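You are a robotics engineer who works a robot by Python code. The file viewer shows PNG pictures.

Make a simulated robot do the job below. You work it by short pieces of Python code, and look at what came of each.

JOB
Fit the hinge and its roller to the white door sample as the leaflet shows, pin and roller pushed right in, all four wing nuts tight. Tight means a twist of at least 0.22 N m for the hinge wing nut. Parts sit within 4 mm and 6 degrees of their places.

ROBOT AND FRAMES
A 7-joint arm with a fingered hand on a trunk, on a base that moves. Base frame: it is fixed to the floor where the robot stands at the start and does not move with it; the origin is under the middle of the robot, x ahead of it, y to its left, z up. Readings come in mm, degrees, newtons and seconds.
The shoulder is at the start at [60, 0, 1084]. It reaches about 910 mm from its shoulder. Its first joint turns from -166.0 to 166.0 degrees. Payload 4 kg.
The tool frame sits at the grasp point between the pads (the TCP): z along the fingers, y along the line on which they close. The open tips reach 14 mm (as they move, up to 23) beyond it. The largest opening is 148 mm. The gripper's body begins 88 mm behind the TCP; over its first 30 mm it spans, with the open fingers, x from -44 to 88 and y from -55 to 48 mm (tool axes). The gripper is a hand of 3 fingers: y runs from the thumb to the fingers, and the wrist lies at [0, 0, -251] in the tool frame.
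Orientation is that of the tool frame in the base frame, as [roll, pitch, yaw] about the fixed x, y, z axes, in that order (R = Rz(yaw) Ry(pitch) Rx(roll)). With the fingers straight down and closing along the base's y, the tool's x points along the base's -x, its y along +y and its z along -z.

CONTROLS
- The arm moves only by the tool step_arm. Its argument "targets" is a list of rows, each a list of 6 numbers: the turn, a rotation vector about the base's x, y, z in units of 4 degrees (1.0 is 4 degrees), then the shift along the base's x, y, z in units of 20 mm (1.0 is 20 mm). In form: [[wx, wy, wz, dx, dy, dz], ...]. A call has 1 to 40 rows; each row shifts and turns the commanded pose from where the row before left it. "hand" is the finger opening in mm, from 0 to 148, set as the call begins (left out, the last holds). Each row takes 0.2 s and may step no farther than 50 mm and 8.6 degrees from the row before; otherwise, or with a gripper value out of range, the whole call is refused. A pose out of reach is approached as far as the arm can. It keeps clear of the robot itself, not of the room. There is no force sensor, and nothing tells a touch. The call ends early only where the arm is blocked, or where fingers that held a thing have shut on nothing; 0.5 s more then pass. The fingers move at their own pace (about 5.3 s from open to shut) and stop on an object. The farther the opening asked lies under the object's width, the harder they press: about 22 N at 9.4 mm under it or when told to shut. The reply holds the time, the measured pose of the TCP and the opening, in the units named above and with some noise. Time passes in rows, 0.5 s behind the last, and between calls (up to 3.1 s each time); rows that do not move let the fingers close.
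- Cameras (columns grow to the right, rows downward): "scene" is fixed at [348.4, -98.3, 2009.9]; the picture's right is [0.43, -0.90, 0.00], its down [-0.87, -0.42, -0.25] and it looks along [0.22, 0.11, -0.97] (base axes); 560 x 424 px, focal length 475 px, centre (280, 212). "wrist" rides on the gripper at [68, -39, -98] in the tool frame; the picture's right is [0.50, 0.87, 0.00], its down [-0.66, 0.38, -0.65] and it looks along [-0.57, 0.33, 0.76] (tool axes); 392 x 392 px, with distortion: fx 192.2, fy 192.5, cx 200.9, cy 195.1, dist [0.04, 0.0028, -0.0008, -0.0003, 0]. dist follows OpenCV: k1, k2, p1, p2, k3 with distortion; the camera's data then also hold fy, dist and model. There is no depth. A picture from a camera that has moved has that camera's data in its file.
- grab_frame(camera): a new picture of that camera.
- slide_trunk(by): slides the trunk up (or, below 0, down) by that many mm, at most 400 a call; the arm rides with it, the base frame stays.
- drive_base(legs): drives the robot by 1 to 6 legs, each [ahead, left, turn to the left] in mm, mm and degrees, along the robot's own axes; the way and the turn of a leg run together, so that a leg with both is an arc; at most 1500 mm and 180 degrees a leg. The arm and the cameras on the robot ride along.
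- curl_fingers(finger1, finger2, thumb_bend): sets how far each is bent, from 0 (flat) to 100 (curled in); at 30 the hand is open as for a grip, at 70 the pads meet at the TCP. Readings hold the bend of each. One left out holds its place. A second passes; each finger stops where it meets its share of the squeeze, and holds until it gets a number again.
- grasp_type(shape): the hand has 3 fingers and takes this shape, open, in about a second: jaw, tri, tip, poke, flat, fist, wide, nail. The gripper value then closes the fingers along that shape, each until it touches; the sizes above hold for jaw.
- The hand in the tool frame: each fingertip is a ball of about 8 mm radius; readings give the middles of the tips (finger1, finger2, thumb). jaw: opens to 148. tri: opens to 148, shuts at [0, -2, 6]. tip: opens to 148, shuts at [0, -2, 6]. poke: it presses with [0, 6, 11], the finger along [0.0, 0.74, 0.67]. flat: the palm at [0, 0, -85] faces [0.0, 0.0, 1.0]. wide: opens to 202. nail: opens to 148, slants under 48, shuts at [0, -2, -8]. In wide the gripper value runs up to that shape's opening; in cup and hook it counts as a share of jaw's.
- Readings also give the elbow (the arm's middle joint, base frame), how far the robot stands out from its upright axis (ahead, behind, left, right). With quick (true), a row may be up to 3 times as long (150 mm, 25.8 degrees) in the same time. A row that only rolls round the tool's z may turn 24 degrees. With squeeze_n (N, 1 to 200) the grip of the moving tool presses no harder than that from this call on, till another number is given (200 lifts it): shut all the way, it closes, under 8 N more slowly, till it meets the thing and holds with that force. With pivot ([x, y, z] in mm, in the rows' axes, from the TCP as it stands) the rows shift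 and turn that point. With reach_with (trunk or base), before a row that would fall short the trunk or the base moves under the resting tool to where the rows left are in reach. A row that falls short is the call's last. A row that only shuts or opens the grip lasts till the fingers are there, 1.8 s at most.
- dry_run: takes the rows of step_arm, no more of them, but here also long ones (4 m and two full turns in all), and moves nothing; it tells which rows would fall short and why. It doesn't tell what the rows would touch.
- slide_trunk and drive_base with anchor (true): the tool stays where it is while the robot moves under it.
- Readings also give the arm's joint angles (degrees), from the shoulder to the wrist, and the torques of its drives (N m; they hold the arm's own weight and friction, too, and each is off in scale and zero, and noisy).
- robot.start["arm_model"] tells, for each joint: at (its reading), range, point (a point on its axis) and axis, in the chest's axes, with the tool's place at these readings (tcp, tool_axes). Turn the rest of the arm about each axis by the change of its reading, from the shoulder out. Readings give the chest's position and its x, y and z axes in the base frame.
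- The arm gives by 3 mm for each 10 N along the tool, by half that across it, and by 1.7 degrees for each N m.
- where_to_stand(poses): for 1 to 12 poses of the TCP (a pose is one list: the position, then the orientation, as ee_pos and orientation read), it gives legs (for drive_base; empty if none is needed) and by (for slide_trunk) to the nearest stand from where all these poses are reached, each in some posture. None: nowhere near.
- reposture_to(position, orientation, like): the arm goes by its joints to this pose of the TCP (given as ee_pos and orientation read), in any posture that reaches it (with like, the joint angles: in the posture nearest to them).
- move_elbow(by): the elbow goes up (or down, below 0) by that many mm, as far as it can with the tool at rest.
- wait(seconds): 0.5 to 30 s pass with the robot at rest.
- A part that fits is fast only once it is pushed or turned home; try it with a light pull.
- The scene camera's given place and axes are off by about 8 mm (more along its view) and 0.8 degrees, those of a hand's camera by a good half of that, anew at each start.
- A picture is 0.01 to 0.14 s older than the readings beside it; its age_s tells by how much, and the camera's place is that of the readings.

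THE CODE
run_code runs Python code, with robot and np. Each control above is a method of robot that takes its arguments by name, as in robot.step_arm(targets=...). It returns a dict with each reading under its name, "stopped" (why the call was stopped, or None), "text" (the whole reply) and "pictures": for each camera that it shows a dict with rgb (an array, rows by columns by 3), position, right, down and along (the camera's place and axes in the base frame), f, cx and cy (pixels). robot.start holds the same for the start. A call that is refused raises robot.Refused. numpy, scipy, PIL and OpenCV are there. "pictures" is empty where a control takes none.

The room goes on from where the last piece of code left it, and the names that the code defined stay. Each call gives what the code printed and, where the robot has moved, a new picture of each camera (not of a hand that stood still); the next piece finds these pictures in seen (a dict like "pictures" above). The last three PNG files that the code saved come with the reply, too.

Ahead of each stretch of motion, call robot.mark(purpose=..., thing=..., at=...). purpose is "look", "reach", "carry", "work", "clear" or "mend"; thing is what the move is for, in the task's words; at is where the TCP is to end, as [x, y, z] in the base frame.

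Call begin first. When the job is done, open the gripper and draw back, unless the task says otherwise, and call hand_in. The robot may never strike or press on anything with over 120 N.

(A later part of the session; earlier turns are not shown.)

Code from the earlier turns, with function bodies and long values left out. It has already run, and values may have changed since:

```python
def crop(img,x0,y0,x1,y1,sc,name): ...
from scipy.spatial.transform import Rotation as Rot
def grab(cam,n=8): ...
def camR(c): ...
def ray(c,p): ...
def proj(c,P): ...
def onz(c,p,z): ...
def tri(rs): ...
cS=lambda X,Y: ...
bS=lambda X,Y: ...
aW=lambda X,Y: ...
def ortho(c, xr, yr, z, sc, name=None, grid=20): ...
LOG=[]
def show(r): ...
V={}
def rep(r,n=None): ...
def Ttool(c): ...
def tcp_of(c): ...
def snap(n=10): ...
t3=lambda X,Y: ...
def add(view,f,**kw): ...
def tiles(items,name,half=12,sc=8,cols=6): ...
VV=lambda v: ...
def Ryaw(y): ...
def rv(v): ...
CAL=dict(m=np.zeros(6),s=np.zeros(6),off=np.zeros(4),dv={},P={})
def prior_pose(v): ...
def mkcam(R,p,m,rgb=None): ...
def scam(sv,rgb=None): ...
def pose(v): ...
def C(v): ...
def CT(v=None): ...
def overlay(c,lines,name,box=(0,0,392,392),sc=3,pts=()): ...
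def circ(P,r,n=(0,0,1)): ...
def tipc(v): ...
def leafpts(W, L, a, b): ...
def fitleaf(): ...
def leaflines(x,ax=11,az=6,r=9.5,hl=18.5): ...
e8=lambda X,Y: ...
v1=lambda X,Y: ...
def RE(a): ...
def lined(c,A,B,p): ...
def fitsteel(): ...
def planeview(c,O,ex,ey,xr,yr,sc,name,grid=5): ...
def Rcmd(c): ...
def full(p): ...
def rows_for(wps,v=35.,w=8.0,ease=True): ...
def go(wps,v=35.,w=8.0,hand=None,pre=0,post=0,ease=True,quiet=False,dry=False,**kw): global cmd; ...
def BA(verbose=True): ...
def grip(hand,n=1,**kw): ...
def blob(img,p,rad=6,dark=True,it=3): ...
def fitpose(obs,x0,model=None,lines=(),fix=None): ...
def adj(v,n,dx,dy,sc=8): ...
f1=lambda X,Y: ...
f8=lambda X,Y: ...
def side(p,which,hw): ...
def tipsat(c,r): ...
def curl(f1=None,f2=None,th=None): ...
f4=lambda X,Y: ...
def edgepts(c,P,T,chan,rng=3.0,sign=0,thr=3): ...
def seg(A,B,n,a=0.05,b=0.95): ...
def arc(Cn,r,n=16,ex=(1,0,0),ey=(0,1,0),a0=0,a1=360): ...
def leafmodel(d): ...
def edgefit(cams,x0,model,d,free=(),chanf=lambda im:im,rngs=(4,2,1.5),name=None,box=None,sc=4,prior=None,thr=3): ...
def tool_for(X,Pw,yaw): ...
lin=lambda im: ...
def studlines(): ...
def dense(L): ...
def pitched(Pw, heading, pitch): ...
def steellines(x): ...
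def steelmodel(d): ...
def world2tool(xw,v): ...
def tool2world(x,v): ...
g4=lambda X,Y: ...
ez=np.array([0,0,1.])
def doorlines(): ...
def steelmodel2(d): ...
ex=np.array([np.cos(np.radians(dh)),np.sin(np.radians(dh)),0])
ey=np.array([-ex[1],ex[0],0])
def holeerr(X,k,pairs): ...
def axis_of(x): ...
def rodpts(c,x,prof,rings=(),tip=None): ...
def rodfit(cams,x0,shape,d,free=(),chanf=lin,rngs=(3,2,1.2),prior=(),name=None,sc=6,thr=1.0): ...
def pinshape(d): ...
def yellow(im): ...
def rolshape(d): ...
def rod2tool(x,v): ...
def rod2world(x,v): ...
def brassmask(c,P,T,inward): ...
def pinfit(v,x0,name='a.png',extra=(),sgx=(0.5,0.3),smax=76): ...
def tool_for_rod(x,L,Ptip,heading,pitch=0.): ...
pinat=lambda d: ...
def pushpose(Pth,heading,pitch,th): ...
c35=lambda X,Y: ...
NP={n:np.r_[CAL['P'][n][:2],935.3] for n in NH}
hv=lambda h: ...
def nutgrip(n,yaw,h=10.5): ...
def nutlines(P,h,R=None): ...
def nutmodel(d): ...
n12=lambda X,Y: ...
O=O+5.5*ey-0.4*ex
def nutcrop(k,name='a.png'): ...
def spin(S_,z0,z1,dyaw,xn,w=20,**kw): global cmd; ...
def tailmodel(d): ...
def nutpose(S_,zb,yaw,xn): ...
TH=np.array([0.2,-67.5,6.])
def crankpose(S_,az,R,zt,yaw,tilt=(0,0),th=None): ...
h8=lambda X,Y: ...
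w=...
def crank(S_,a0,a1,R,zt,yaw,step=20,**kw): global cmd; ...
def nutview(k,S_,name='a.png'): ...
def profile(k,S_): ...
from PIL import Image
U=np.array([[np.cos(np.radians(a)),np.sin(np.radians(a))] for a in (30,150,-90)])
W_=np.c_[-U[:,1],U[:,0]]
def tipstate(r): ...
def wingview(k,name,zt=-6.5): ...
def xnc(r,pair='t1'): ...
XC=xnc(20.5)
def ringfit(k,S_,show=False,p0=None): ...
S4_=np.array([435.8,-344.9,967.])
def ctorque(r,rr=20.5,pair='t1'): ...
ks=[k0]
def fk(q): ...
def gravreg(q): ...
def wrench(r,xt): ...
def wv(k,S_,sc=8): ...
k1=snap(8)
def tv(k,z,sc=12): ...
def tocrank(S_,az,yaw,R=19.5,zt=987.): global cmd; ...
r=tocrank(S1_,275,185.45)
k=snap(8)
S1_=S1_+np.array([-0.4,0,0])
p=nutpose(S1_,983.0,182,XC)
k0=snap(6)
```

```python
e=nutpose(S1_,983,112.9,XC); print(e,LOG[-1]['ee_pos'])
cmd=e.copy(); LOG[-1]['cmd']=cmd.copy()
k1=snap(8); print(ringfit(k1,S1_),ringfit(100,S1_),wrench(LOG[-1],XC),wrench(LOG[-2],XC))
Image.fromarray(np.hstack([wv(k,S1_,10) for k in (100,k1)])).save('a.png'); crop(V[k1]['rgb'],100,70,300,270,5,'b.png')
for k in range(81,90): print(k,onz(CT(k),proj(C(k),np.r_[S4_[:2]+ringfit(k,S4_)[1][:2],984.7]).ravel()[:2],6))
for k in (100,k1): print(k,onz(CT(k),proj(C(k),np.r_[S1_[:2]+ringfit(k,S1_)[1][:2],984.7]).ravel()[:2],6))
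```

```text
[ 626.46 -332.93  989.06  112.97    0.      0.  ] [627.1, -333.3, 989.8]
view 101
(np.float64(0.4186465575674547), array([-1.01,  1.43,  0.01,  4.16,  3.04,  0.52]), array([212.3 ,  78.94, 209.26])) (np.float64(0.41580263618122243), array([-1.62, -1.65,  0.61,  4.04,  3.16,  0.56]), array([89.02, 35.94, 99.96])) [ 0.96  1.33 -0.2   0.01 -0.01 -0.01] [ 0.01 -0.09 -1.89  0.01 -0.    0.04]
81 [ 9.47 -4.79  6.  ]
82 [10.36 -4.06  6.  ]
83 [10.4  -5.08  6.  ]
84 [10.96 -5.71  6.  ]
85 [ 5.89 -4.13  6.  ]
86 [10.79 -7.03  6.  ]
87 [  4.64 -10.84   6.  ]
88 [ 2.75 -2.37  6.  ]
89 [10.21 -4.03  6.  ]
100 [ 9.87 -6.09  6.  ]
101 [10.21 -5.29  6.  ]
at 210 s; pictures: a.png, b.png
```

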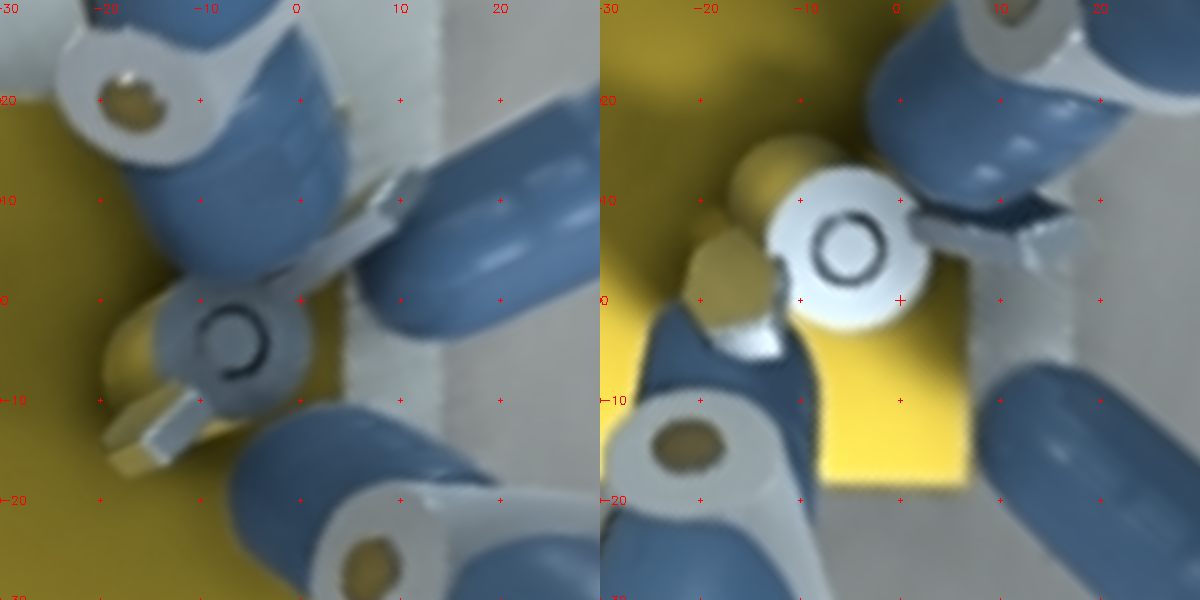

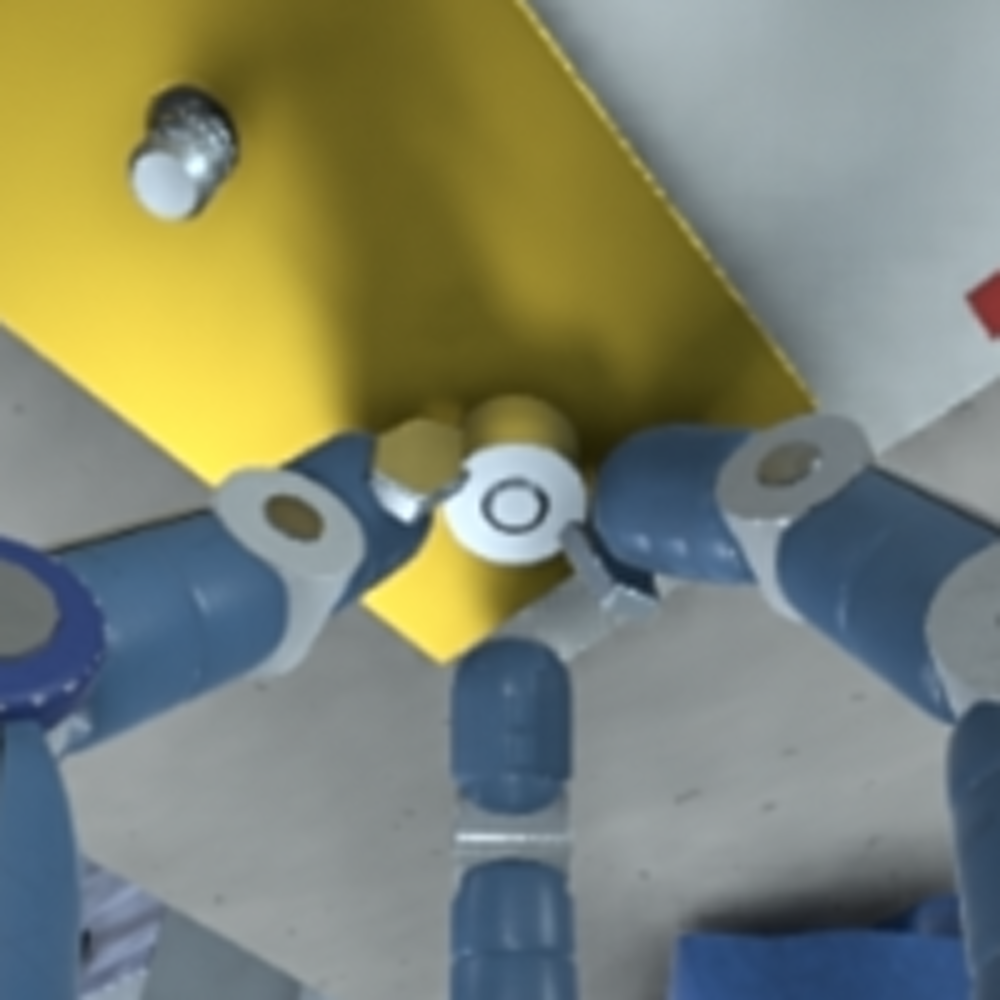

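```python
r=spin(S1_,983,983,-48,XC,w=16); ks=[k1,snap(6)]; w=wrench(r,XC); print(w)
while w[5]>-0.32 and len(ks)<7:
    d=min(30,(0.38+w[5])/0.0068)
    r=spin(S1_,983,983,-d,XC,w=12); ks.append(snap(6)); w=wrench(r,XC); print(w)
    if np.hypot(w[0],w[1])>8: break
Image.fromarray(np.hstack([wv(k,S1_,7) for k in ks[-4:]])).save('a.png')
```

```text
rows 3 t 210.8 stop None 
 cmd [ 619.16 -336.96  989.06   64.97    0.      0.  ] ee [619.3, -336.7, 990.5] [-179.9, -0.1, 64.5] gap 25.4 bend [63.0, 63.0, 63.0] 
 tips [[18.1, 9.8, 5.5], [-17.9, 11.1, 6.2], [-0.1, -22.1, 5.8]] 
 q [8.0, 44.6, -40.7, 72.2, 28.7, 73.2, -23.2] tau [0.59, -24.22, -3.62, -9.11, 0.13, -0.09, -0.03]
view 102
[ 0.61 -0.45  1.37  0.01  0.    0.01]
rows 3 t 211.8 stop None 
 cmd [ 613.93 -336.03  989.06   34.97    0.      0.  ] ee [614.3, -336.2, 990.0] [-180.0, -0.2, 34.9] gap 26.0 bend [63.0, 63.0, 63.0] 
 tips [[18.1, 9.8, 5.5], [-17.9, 11.1, 6.2], [-0.1, -22.1, 5.8]] 
 q [4.2, 46.1, -47.8, 74.0, 33.9, 74.1, 3.1] tau [0.05, -23.37, -4.29, -7.48, -0.08, -0.05, -0.02]
view 103
[-0.28 -0.62 -0.9  -0.    0.    0.  ]
rows 3 t 212.8 stop None 
 cmd [ 609.88 -332.61  989.06    4.97    0.      0.  ] ee [610.6, -333.1, 990.9] [179.9, -0.3, 4.7] gap 23.1 bend [63.0, 63.0, 64.0] 
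 tips [[16.4, 9.9, 5.5], [-17.9, 11.1, 6.2], [0.3, -20.8, 6.8]] 
 q [1.1, 47.2, -53.0, 75.5, 37.6, 75.0, 30.8] tau [0.01, -23.27, -4.85, -7.91, 0.14, -0.01, -0.02]
view 104
[ 0.2  -0.14  0.65  0.01  0.01  0.  ]
rows 3 t 213.7 stop None 
 cmd [ 608.07 -327.62  989.06  -25.03    0.      0.  ] ee [607.7, -327.5, 990.1] [-179.9, -0.2, -25.2] gap 25.3 bend [63.0, 63.0, 63.0] 
 tips [[17.2, 10.9, 6.6], [-17.9, 11.1, 6.2], [-0.1, -19.9, 5.6]] 
 q [-2.5, 49.6, -59.7, 76.8, 42.6, 76.9, 58.0] tau [0.19, -22.72, -4.37, -7.17, 0.21, 0.06, -0.02]
view 105
[ 0.46  0.42 -1.29  0.    0.01 -0.  ]
rows 3 t 214.8 stop None 
 cmd [ 609.   -322.4   989.06  -55.03    0.      0.  ] ee [609.5, -322.8, 990.6] [-179.9, 0.0, -55.2] gap 25.9 bend [63.0, 63.0, 63.0] 
 tips [[17.6, 9.7, 5.4], [-17.9, 11.1, 6.2], [0.3, -20.9, 5.5]] 
 q [-5.4, 52.6, -65.8, 77.3, 47.6, 79.3, 85.8] tau [-0.31, -24.15, -5.78, -6.86, 0.08, -0.24, -0.02]
view 106
[ 0.55 -0.54  0.57 -0.02  0.02  0.01]
rows 3 t 216.0 stop None 
 cmd [ 612.42 -318.34  989.06  -85.03    0.      0.  ] ee [612.2, -319.1, 990.0] [-179.8, -0.1, -85.4] gap 25.5 bend [63.0, 63.0, 63.0] 
 tips [[17.6, 9.7, 5.4], [-17.9, 11.1, 6.2], [0.3, -20.9, 5.5]] 
 q [-7.1, 55.0, -69.8, 77.3, 51.2, 81.2, 114.5] tau [0.93, -23.73, -6.59, -5.48, -0.26, -0.24, 0.05]
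view 107
[-0.85 -1.37 -0.38  0.   -0.   -0.06]
at 216 s; pictures: scene, wrist, a.png
```

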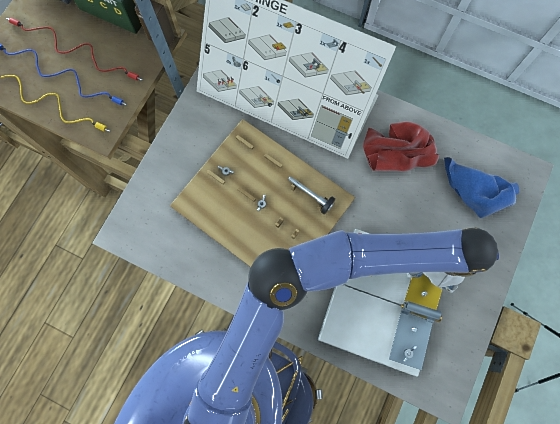

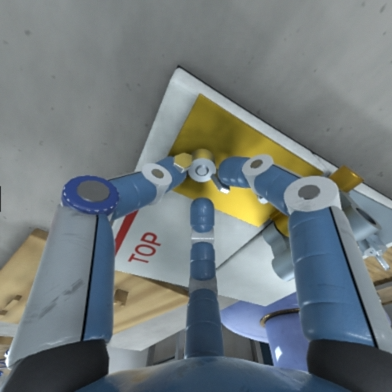

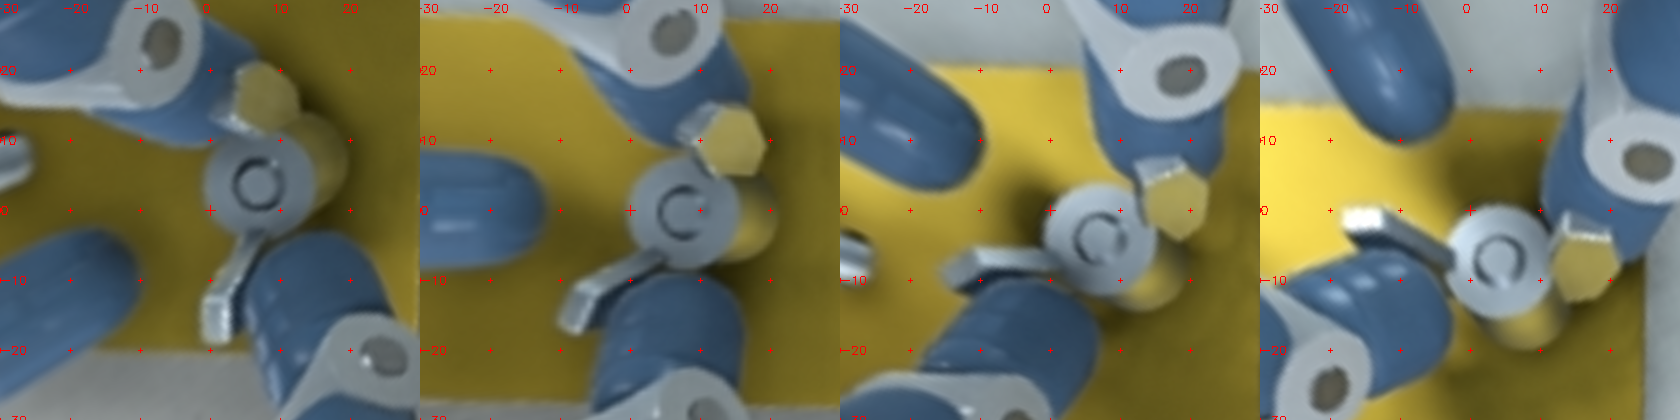

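```python
ks=[107]
while w[5]>-0.33 and LOG[-1]['joint angles'][6]<160:
    d=min(30,(0.39+w[5])/0.0068,168-LOG[-1]['joint angles'][6])
    r=spin(S1_,983,983,-d,XC,w=12); ks.append(snap(6)); w=wrench(r,XC); print(w,r["joints allow a turn about the tool's z of"])
    if np.hypot(w[0],w[1])>8: break
Image.fromarray(np.hstack([wv(k,S1_,8) for k in ks[-3:]])).save('a.png')
```

```text
rows 3 t 217.1 stop None 
 cmd [ 617.41 -316.54  989.06 -115.03    0.      0.  ] ee [618.0, -316.0, 990.0] [-179.9, -0.2, -115.1] gap 24.8 bend [63.0, 63.0, 63.0] 
 tips [[18.6, 9.9, 5.4], [-17.9, 11.1, 6.2], [-0.1, -19.9, 6.4]] 
 q [-8.1, 58.4, -74.5, 75.9, 55.5, 84.5, 143.3] tau [3.46, -23.85, -7.59, -5.26, -0.95, -0.33, 0.08]
view 108
[-2.72 -2.93  0.69  0.01  0.02 -0.06] [30.0, -350.0]
rows 3 t 218.2 stop None 
 cmd [ 621.75 -317.1   989.06 -139.73    0.      0.  ] ee [623.5, -316.4, 989.5] [-179.8, -0.3, -139.5] gap 26.0 bend [62.0, 63.0, 63.0] 
 tips [[20.9, 9.9, 6.9], [-17.9, 11.1, 6.2], [-0.2, -18.7, 4.8]] 
 q [-8.4, 61.6, -78.1, 74.3, 59.2, 87.2, 167.2] tau [2.97, -22.75, -7.2, -3.36, -0.87, -0.11, 0.17]
view 109
[-3.13 -2.26 -2.29  0.02 -0.   -0.17] [10.0, -360.0]
at 218 s; pictures: scene, wrist, a.png
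```

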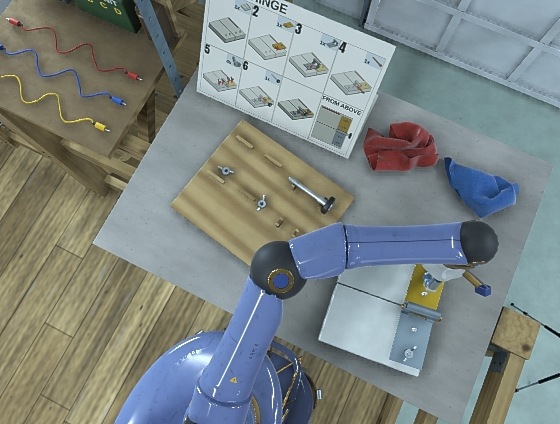

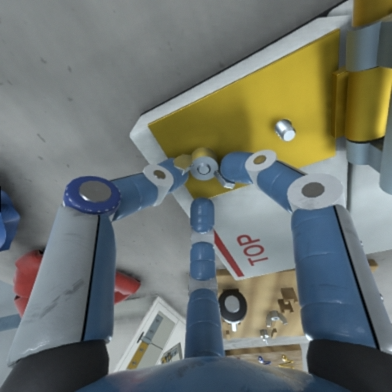

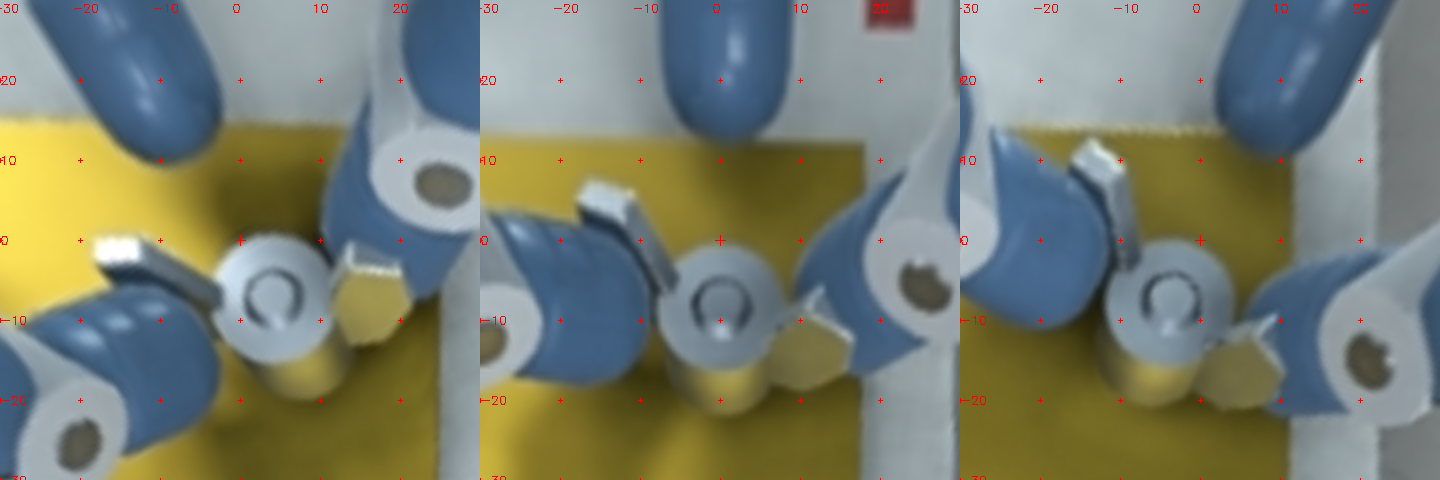

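```python
wp=[nutpose(S1_,984,-130,XC),nutpose(S1_,1004,-124,XC),nutpose(S1_,1007,-40,XC),nutpose(S1_,1004,54,XC),nutpose(S1_,983,57,XC)]
go(wp,v=9,w=22,quick=True); ks=[snap(6)]; print(wrench(LOG[-1],XC))
r=spin(S1_,983,983,-38,XC,w=12); ks.append(snap(6)); w=wrench(r,XC); print(w)
while w[5]>-0.33 and len(ks)<4:
    d=min(30,(0.39+w[5])/0.0068)
    r=spin(S1_,983,983,-d,XC,w=12); ks.append(snap(6)); w=wrench(r,XC); print(w)
    if np.hypot(w[0],w[1])>8: break
Image.fromarray(np.hstack([wv(k,S1_,8) for k in ks[-3:]])).save('a.png')
```

```text
rows 20 t 222.7 stop None 
 cmd [ 617.75 -336.98  989.06   57.07    0.      0.  ] ee [617.7, -336.9, 988.2] [-179.9, 0.1, 56.7] gap 25.0 bend [63.0, 63.0, 63.0] 
 tips [[18.3, 10.3, 6.2], [-17.9, 11.1, 6.2], [0.0, -21.6, 5.6]] 
 q [6.4, 45.4, -43.4, 72.5, 30.5, 73.6, -16.3] tau [-0.56, -24.27, -3.45, -7.72, 0.1, -0.02, -0.01]
view 110
[ 0.27  0.06 -0.75 -0.01  0.   -0.01]
rows 4 t 224.0 stop None 
 cmd [ 611.56 -334.48  989.06   19.07    0.      0.  ] ee [607.0, -337.0, 990.7] [180.0, -0.1, 19.5] gap 25.3 bend [60.0, 63.0, 63.0] 
 tips [[24.8, 7.5, 7.3], [-17.9, 11.1, 6.2], [-0.3, -20.1, 6.3]] 
 q [2.2, 46.7, -51.5, 75.3, 36.3, 74.5, 16.4] tau [-4.97, -24.32, -1.52, -10.74, 2.94, -0.48, 0.32]
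view 111
[10.02  4.7   1.18  0.01 -0.   -0.3 ]
rows 2 t 224.9 stop None 
 cmd [ 609.92 -332.67  989.06    5.38    0.      0.  ] ee [606.5, -332.8, 991.6] [179.9, -0.3, 6.4] gap 24.7 bend [60.0, 63.0, 63.0] 
 tips [[24.8, 7.5, 7.3], [-17.9, 11.1, 6.2], [-0.3, -20.1, 6.3]] 
 q [0.6, 47.1, -53.8, 76.4, 37.9, 74.6, 28.5] tau [-4.66, -23.64, -1.69, -10.93, 3.33, -0.81, 0.54]
view 112
[11.87  4.16  0.25  0.02 -0.01 -0.53]
at 225 s; pictures: scene, wrist, a.png
```

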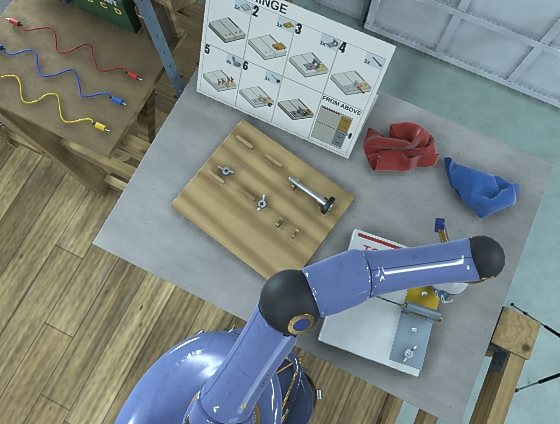

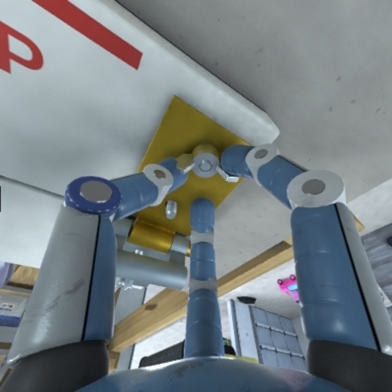

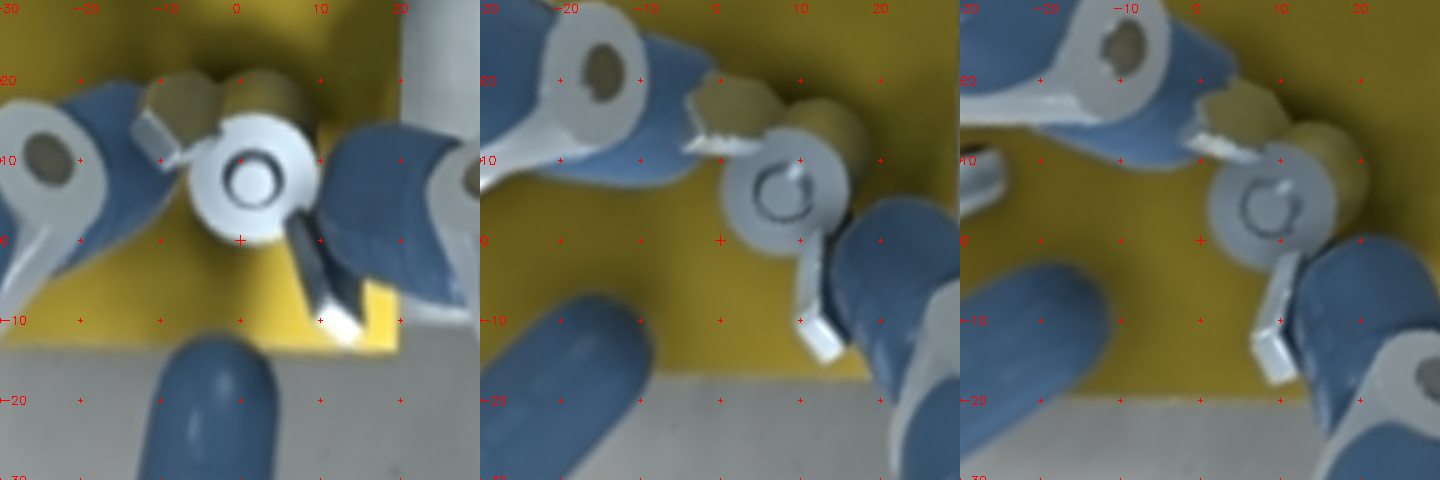

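```python
def fplane(k,i,off,name=None,sc=7):
    u=np.r_[U[i],0]; n=np.r_[W_[i],0]; c=CT(k); n=n*np.sign(n@c['position'])
    return np.uint8(np.clip(planeview(c,n*off,u,np.array([0,0,-1.]),(-5,100),(-20,75),sc,name,10),0,255))
Image.fromarray(np.vstack([np.hstack([fplane(110,2,0),fplane(110,2,9)]),np.hstack([fplane(97,2,0),fplane(97,2,9)])])).save('a.png')
```

```text
at 225 s; pictures: a.png
```

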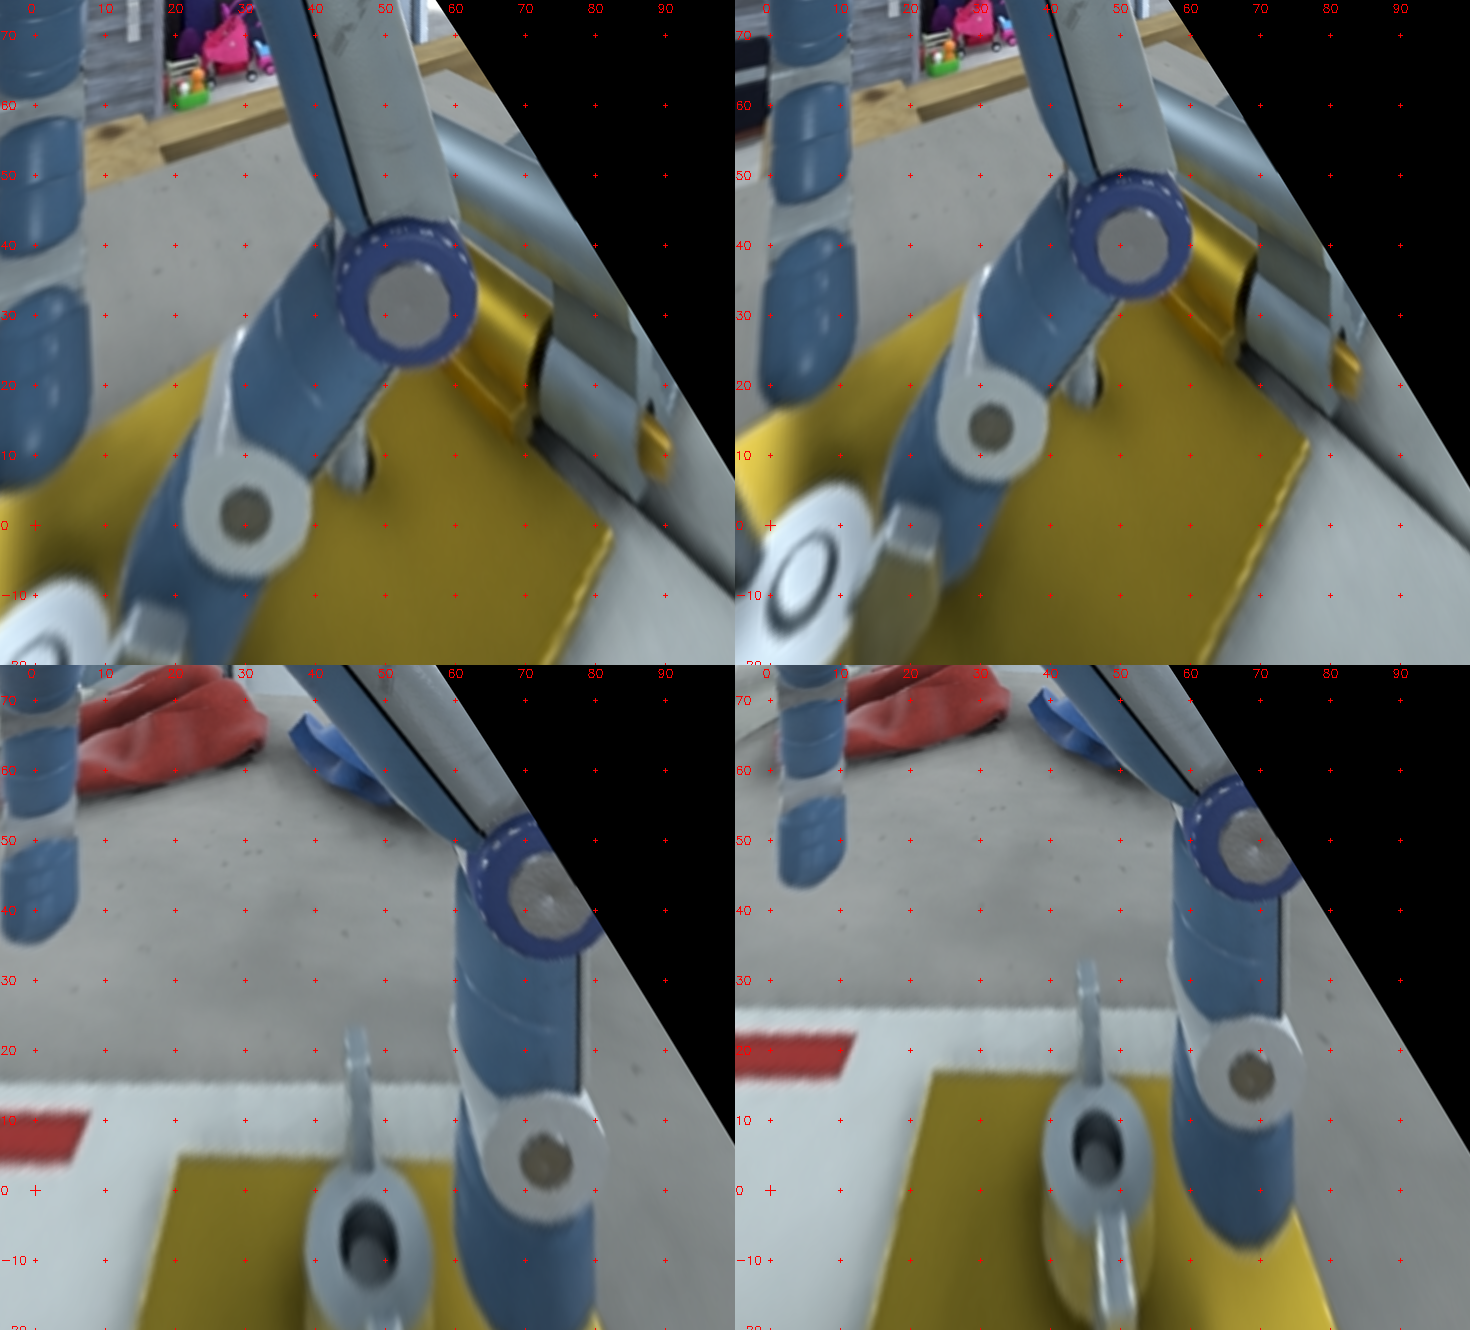

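```python
h=hv(83.7); n=hv(83.7+90); P0=S1_+np.array([-0.3,-0.2,4.4])+n*1.75
c=dict(C(99)); c['rgb']=(c['rgb']-20)*1.4
planeview(c,P0,h,ez,(-28,28),(-5,30),22,'a.png',5)
crop(V[109]['rgb'],250,10,392,200,6,'b.png'); crop(V[89]['rgb'],0,70,160,260,6,'c.png')
```

```text
at 225 s; pictures: a.png, b.png, c.png
```

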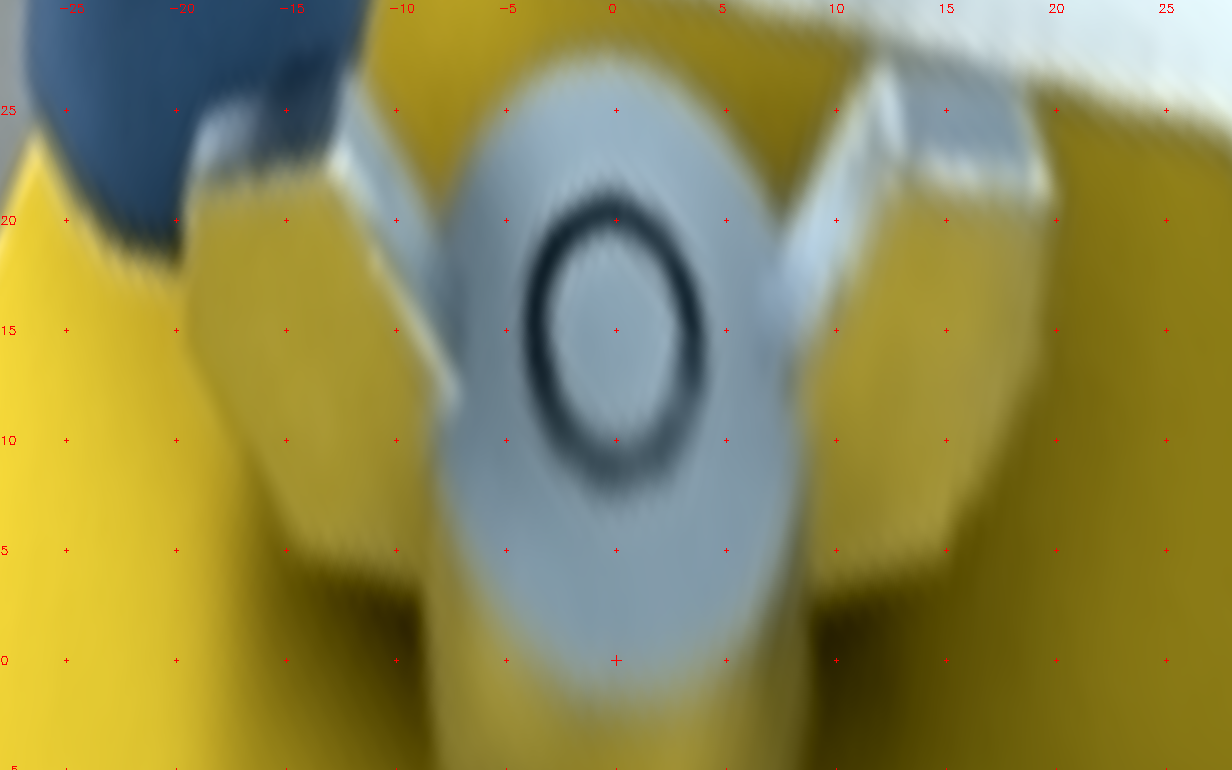

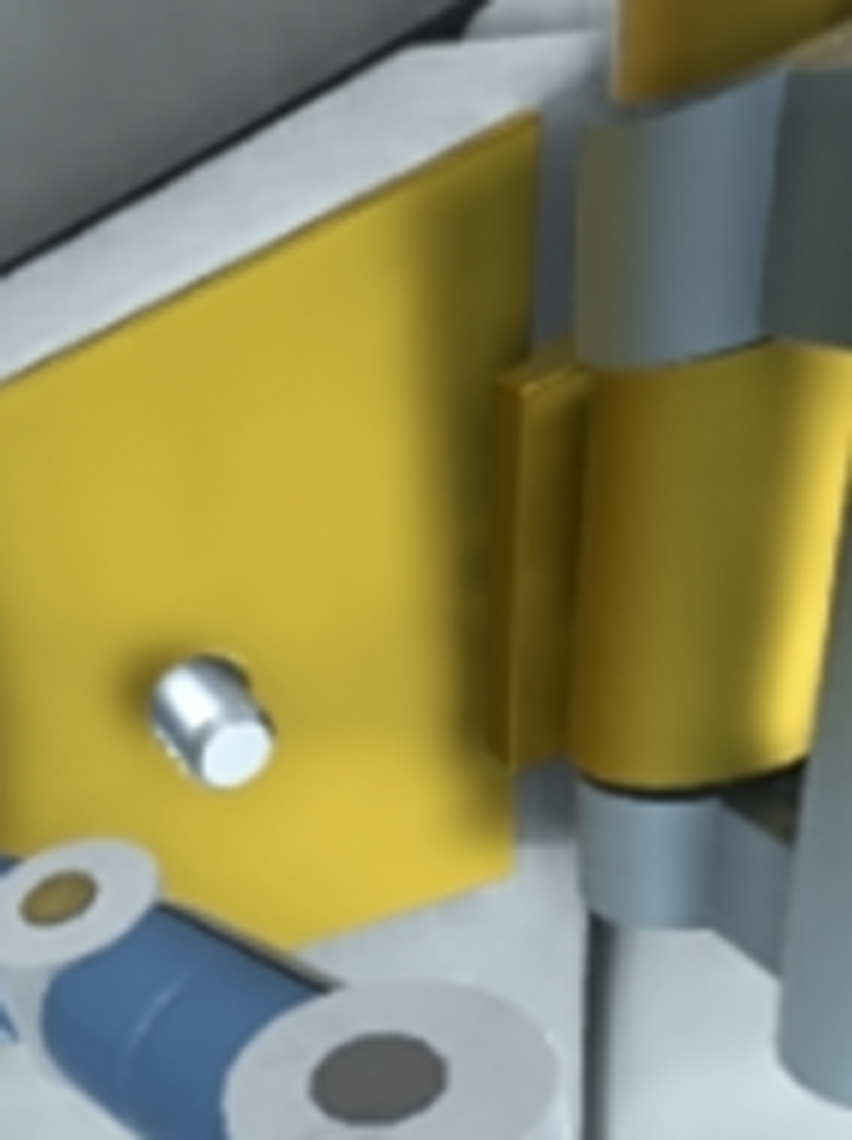

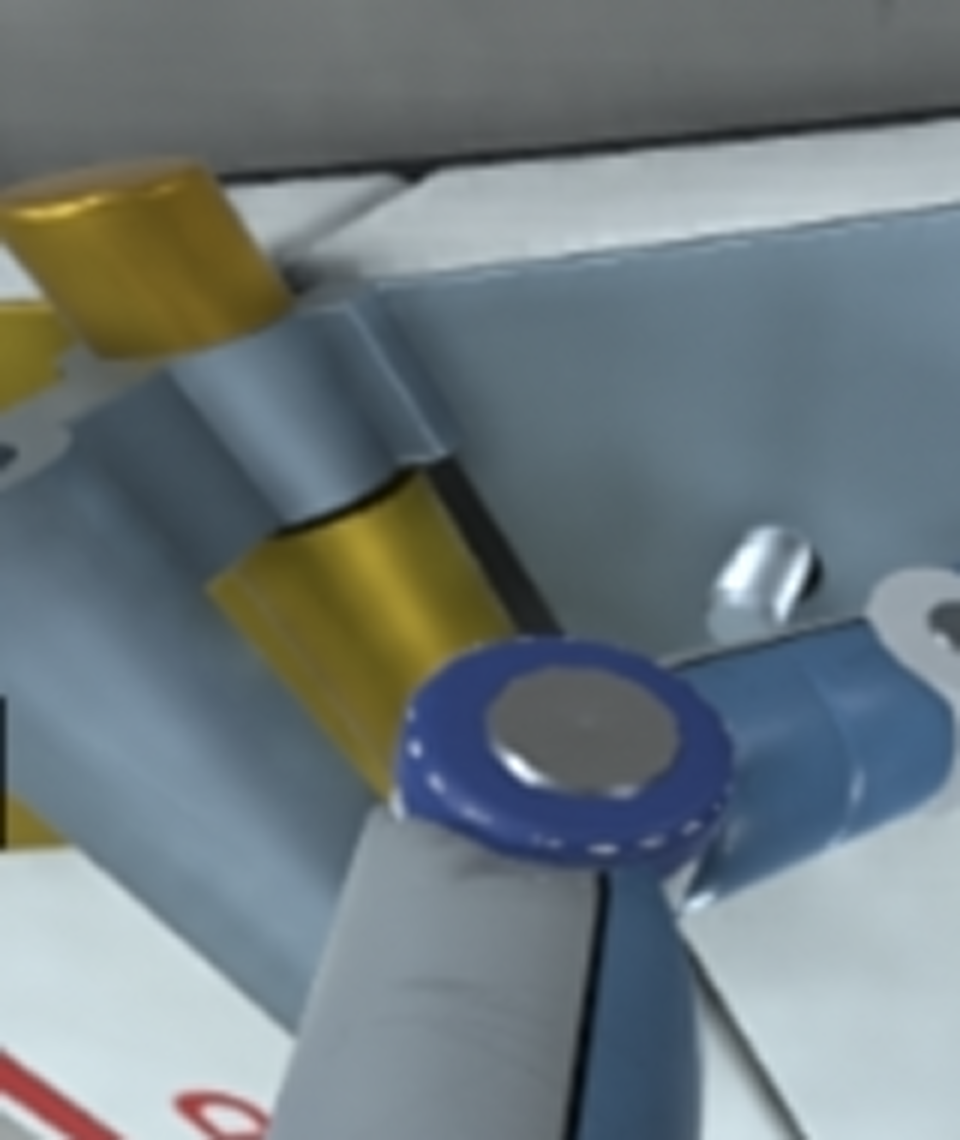

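```python
def fchain(i,r):
    a=np.radians(np.interp(r,[8,20.5,45,68,82],[33,27.7,15,1.5,-8])); b=np.radians(np.interp(r,[8,20.5,45,68,82],[44,38,21,1,-13]))
    p0=np.array([r,6.]); p1=p0+22.4*np.array([np.sin(a),-np.cos(a)]); p2=p1+32.6*np.array([np.sin(b),-np.cos(b)]); p3=np.array([37.,-88])
    P=np.r_[np.linspace(p0,p1,23),np.linspace(p1,p2,17),np.linspace(p2,p3,12)]; R=np.r_[np.linspace(8.2,8.8,23),np.linspace(8.8,9.8,17),np.full(12,10.)]
    return np.c_[P[:,:1]*U[i],P[:,1]],R
WP=np.array([(8.5,3.5),(15,5),(19.5,15),(19.7,21.3),(12.8,22.5),(7.5,12)])
def polyd(Q):
    D=[];ins=np.ones(len(Q),bool)
    for a,b in zip(WP,np.roll(WP,-1,0)):
        e=b-a; t=np.clip((Q-a)@e/(e@e),0,1); D.append(Q-a-t[:,None]*e); ins&=(e[0]*(Q[:,1]-a[1])-e[1]*(Q[:,0]-a[0]))>=0
    D=np.array(D); j=np.linalg.norm(D,axis=2).argmin(0); d=D[j,np.arange(len(Q))]; d[ins]=0; return d
def wingd(P,R,N,w,full=False):   # N nut bottom centre, w heading; both wings
    Q=P-N; s=Q@hv(w); t=Q@hv(w+90); d=polyd(np.c_[abs(s),Q[:,2]]); v=np.c_[d[:,0],np.maximum(abs(t)-1.75,0),d[:,1]]; g=np.linalg.norm(v,axis=1)-R; j=g.argmin()
    return (g[j],v[j]/np.linalg.norm(v[j]),abs(s[j])-d[j,0],Q[j,2]-d[j,1]) if full else g[j]
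def hubd(P,R,N,rad=9.1,h=12.2):
    Q=P-N; return (np.hypot(np.maximum(np.hypot(Q[:,0],Q[:,1])-rad,0),np.maximum(Q[:,2]-h,0))-R).min()
def tubed(P,R):   # local frame: stud at 0, tube at +39.4
    a=np.hypot(np.maximum(np.hypot(P[:,0]-39.4,P[:,2]-1006.8)-9.3,0),np.maximum(abs(P[:,1])-34.4,0))-R
    b=np.hypot(np.maximum(np.hypot(P[:,0]-39.4,P[:,2]-977.1)-9.3,0),np.maximum(abs(P[:,1])-46,0))-R
    return min(a.min(),b.min())
def cpl(beta,tau,zt=983.5,r=20.5,du=0.,dv=0.):
    # local frame pose; beta = azimuth of third finger; du shifts tips toward the third finger, dv toward finger1
    R=Rot.from_rotvec(-np.radians(tau)*hv(beta+90)).as_matrix()@Ryaw(150+beta)
    return R,np.array([0,0,zt])+du*hv(beta)+dv*hv(beta+90)-R@xnc(r)
N0=np.array([0,0,971.2])
def lead(P,R,w0):
    for w in np.arange(w0-70,w0+10,.5):
        if wingd(P,R,N0,w)<0: return (w0-w,)+tuple(np.round(x,2) for x in wingd(P,R,N0,w,True)[1:])
for tau,zt,du in [(0,984,0),(0,984,3),(8,984,3),(14,984,3),(14,985,5),(14,987,4)]:
    R,t=cpl(0,tau,zt,du=du); print(tau,zt,du)
    for i,w0 in ((2,270),(0,90)):
        P,Rr=fchain(i,20.5); P=P@R.T+t; print('   ',i,lead(P,Rr,w0),'hub',round(hubd(P,Rr,N0),1))
    for beta in (65,60,50,20,0,-20):
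        R,t=cpl(beta,tau,zt,du=du); o=[]
        for i,r_ in ((2,20.5),(0,20.5),(1,82),(1,68)):
            P,Rr=fchain(i,r_); P=P@R.T+t
            o.append((round(tubed(P,Rr),1),round(min(wingd(P,Rr,N0+[-52.1,0,0],-21),wingd(P,Rr,N0+[78.8,0,0],73)),1),round(hubd(P,Rr,N0+[78.8,0,0],4,12.8),1)))
        print('      beta',beta,np.array(o).tolist())
```

```text
0 984 0
    2 (np.float64(34.0), array([0., 1., 0.]), np.float64(14.72), np.float64(12.8)) hub 0.5
    0 (np.float64(34.0), array([0., 1., 0.]), np.float64(14.72), np.float64(12.8)) hub 0.5
      beta 65 [[-3.8, 40.6, 49.1], [38.4, 7.9, 83.0], [28.6, 68.4, 79.8], [16.7, 63.3, 72.2]]
      beta 60 [[-2.0, 40.6, 50.6], [37.7, 9.9, 82.4], [25.2, 61.5, 73.6], [13.6, 56.9, 66.3]]
      beta 50 [[2.3, 39.1, 53.6], [35.9, 13.9, 80.9], [19.1, 47.4, 60.7], [6.2, 43.7, 54.2]]
      beta 20 [[16.5, 32.8, 62.4], [28.5, 25.9, 74.3], [24.8, 3.6, 20.2], [16.6, 3.4, 15.1]]
      beta 0 [[22.5, 26.0, 68.6], [22.5, 32.3, 68.6], [29.8, 3.5, 1.1], [21.3, -0.8, -8.2]]
      beta -20 [[28.5, 17.9, 74.3], [16.5, 36.9, 62.4], [24.8, 7.4, 20.2], [16.6, -0.9, 15.1]]
0 984 3
    2 (np.float64(26.0), array([0.01, 1.  , 0.05]), np.float64(19.29), np.float64(21.37)) hub 0.7
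    0 (np.float64(43.0), array([0., 1., 0.]), np.float64(15.03), np.float64(12.8)) hub 0.7
      beta 65 [[-5.0, 39.3, 47.4], [37.2, 10.7, 82.0], [31.3, 69.9, 81.7], [19.4, 64.5, 73.8]]
      beta 60 [[-3.4, 41.0, 48.6], [36.2, 12.7, 81.2], [27.9, 62.9, 75.4], [16.2, 57.9, 67.8]]
      beta 50 [[0.4, 40.8, 51.3], [34.0, 16.8, 79.3], [22.0, 48.6, 62.4], [8.9, 44.3, 55.5]]
      beta 20 [[13.8, 35.2, 59.4], [25.7, 28.5, 71.7], [27.5, 5.3, 21.9], [19.4, 2.2, 15.7]]
      beta 0 [[19.5, 28.7, 65.7], [19.5, 34.8, 65.7], [32.7, 5.9, 4.1], [24.3, -1.3, -8.2]]
      beta -20 [[25.7, 20.8, 71.7], [13.8, 39.0, 59.4], [27.5, 10.1, 21.9], [19.4, 0.3, 15.7]]
8 984 3
    2 (np.float64(29.5), array([0.02, 0.99, 0.11]), np.float64(19.68), np.float64(21.3)) hub 0.7
    0 (np.float64(43.0), array([0., 1., 0.]), np.float64(15.03), np.float64(12.8)) hub 0.7
      beta 65 [[-4.1, 40.4, 48.2], [37.2, 8.4, 82.0], [32.7, 70.3, 82.5], [20.3, 64.3, 74.1]]
      beta 60 [[-2.1, 42.0, 49.4], [36.2, 10.4, 81.2], [29.4, 63.4, 76.3], [17.0, 57.8, 68.2]]
      beta 50 [[2.5, 40.8, 51.7], [34.0, 14.5, 79.3], [24.6, 49.2, 63.5], [11.7, 44.4, 56.1]]
      beta 20 [[13.8, 34.3, 59.4], [25.7, 26.9, 71.7], [26.6, 6.5, 24.2], [16.8, 3.0, 17.9]]
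      beta 0 [[19.5, 27.0, 65.7], [19.5, 33.9, 65.7], [31.4, 7.6, 9.1], [21.5, 3.3, 2.7]]
      beta -20 [[25.7, 18.5, 71.7], [13.8, 38.9, 59.4], [26.6, 11.3, 24.2], [16.8, 0.4, 17.9]]
14 984 3
    2 (np.float64(32.0), array([0.09, 0.98, 0.16]), np.float64(19.7), np.float64(21.3)) hub 0.7
    0 (np.float64(43.0), array([0., 1., 0.]), np.float64(15.03), np.float64(12.8)) hub 0.7
      beta 65 [[-3.6, 41.2, 48.7], [37.2, 6.5, 82.0], [33.8, 70.9, 83.3], [22.6, 64.5, 74.7]]
      beta 60 [[-1.3, 42.0, 49.8], [36.2, 8.4, 81.2], [30.6, 64.1, 77.2], [19.6, 58.1, 69.0]]
      beta 50 [[4.0, 40.8, 51.7], [34.0, 12.6, 79.3], [25.0, 50.1, 64.8], [15.4, 45.0, 57.3]]
      beta 20 [[13.8, 33.4, 59.4], [25.7, 25.6, 71.7], [26.3, 10.7, 28.1], [15.4, 7.4, 21.9]]
      beta 0 [[19.5, 25.4, 65.7], [19.5, 33.1, 65.7], [30.9, 10.9, 16.1], [19.9, 7.6, 10.7]]
      beta -20 [[25.7, 16.5, 71.7], [13.8, 38.8, 59.4], [26.3, 14.0, 28.1], [15.4, 4.7, 21.9]]
14 985 5
    2 (np.float64(26.5), array([0.09, 0.96, 0.28]), np.float64(19.7), np.float64(21.3)) hub 1.3
    0 (np.float64(48.0), array([0., 1., 0.]), np.float64(15.6), np.float64(13.8)) hub 1.3
      beta 65 [[-4.0, 40.6, 47.7], [36.5, 8.7, 81.4], [35.8, 72.1, 84.8], [24.6, 65.4, 76.0]]
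      beta 60 [[-1.9, 42.6, 48.6], [35.4, 10.6, 80.4], [32.7, 65.2, 78.7], [21.6, 58.9, 70.3]]
      beta 50 [[2.9, 41.9, 50.3], [32.9, 14.8, 78.3], [27.1, 51.2, 66.2], [17.3, 45.7, 58.4]]
      beta 20 [[12.2, 35.0, 57.5], [24.0, 27.4, 70.1], [28.4, 12.3, 29.7], [17.5, 7.5, 22.9]]
      beta 0 [[17.8, 27.3, 63.7], [17.8, 34.6, 63.7], [33.1, 12.5, 17.9], [22.1, 7.7, 11.7]]
      beta -20 [[24.0, 18.6, 70.1], [12.2, 40.0, 57.5], [28.4, 16.0, 29.7], [17.5, 6.0, 22.9]]
14 987 4
    2 (np.float64(27.5), array([0.04, 0.98, 0.2 ]), np.float64(18.74), np.float64(21.47)) hub 1.6
    0 (np.float64(45.5), array([0., 1., 0.]), np.float64(15.3), np.float64(15.8)) hub 1.6
      beta 65 [[-2.8, 41.8, 48.5], [37.2, 9.0, 81.7], [35.8, 72.0, 84.7], [25.0, 65.4, 76.0]]
      beta 60 [[-0.7, 42.4, 49.4], [36.2, 10.8, 80.8], [32.7, 65.2, 78.7], [22.1, 59.0, 70.3]]
      beta 50 [[3.9, 41.3, 51.1], [33.9, 14.8, 78.8], [27.1, 51.3, 66.3], [16.9, 45.9, 58.6]]
      beta 20 [[13.7, 34.5, 58.5], [25.4, 27.0, 71.0], [28.3, 13.4, 30.5], [17.0, 9.3, 24.0]]
      beta 0 [[19.3, 27.0, 64.7], [19.3, 34.1, 64.7], [33.1, 13.4, 19.3], [21.6, 9.3, 13.7]]
      beta -20 [[25.4, 18.6, 71.0], [13.7, 39.3, 58.5], [28.3, 16.6, 30.5], [17.0, 7.4, 24.0]]
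at 225 s; pictures: none, as the robot has not moved
```

```python
a=nutpose(S1_,984,35,XC); b=nutpose(S1_,1012,42,XC)
g=nutgrip('n3',63.5,10.2); h=g.copy(); h[2]+=32
robot.mark(purpose="clear",thing="wing nut on the far outer stud",at=[float(x) for x in b[:3]])
go([a,b],v=10,w=14,quick=True,hand=28); k=snap(6); Image.fromarray(np.hstack([wv(112,S1_,10),wv(k,S1_,10)])).save('a.png')
robot.mark(purpose="reach",thing="third wing nut",at=[float(x) for x in g[:3]])
go([[614,-300,1035,44,0,0],[605,20,1025,62,0,0],h],v=40)
k=snap(8); planeview(C(k),NP['n3']+ez*12.3,np.array([1.,0,0]),np.array([0,1.,0]),(-40,60),(-30,140),6,'b.png',10)
s4=grab('scene',10); planeview(scam(CAL['s'],s4['rgb']),O+ez*17,ex,ey,(-130,130),(-60,60),5,'c.png',10)
```

```text
rows 6 t 226.5 stop None 
 cmd [ 615.11 -336.5  1018.06   42.07    0.      0.  ] ee [615.4, -336.7, 1019.4] [-179.9, 0.1, 41.7] gap 27.5 bend [64.0, 62.0, 62.0] 
 tips [[15.4, 11.2, 5.2], [-18.8, 11.3, 6.5], [0.2, -21.8, 5.9]] 
 q [5.1, 44.6, -47.4, 70.2, 31.8, 78.2, -2.0] tau [0.63, -24.35, -3.89, -7.92, -0.03, 0.08, -0.07]
view 113
rows 13 t 229.6 stop None 
 cmd [605.19  79.85 983.56  63.57   0.     0.  ] ee [605.8, 80.1, 983.3] [179.9, -0.2, 63.4] gap 27.9 bend [63.0, 62.0, 62.0] 
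 tips [[19.0, 10.6, 6.6], [-18.8, 11.3, 6.5], [0.2, -21.8, 5.9]] 
 q [-46.1, 32.1, -41.7, 94.5, 23.6, 62.4, 24.1] tau [0.34, -19.76, -2.73, -7.93, 0.22, -0.07, -0.02]
view 114
at 230 s; pictures: scene, wrist, a.png, b.png, c.png
```

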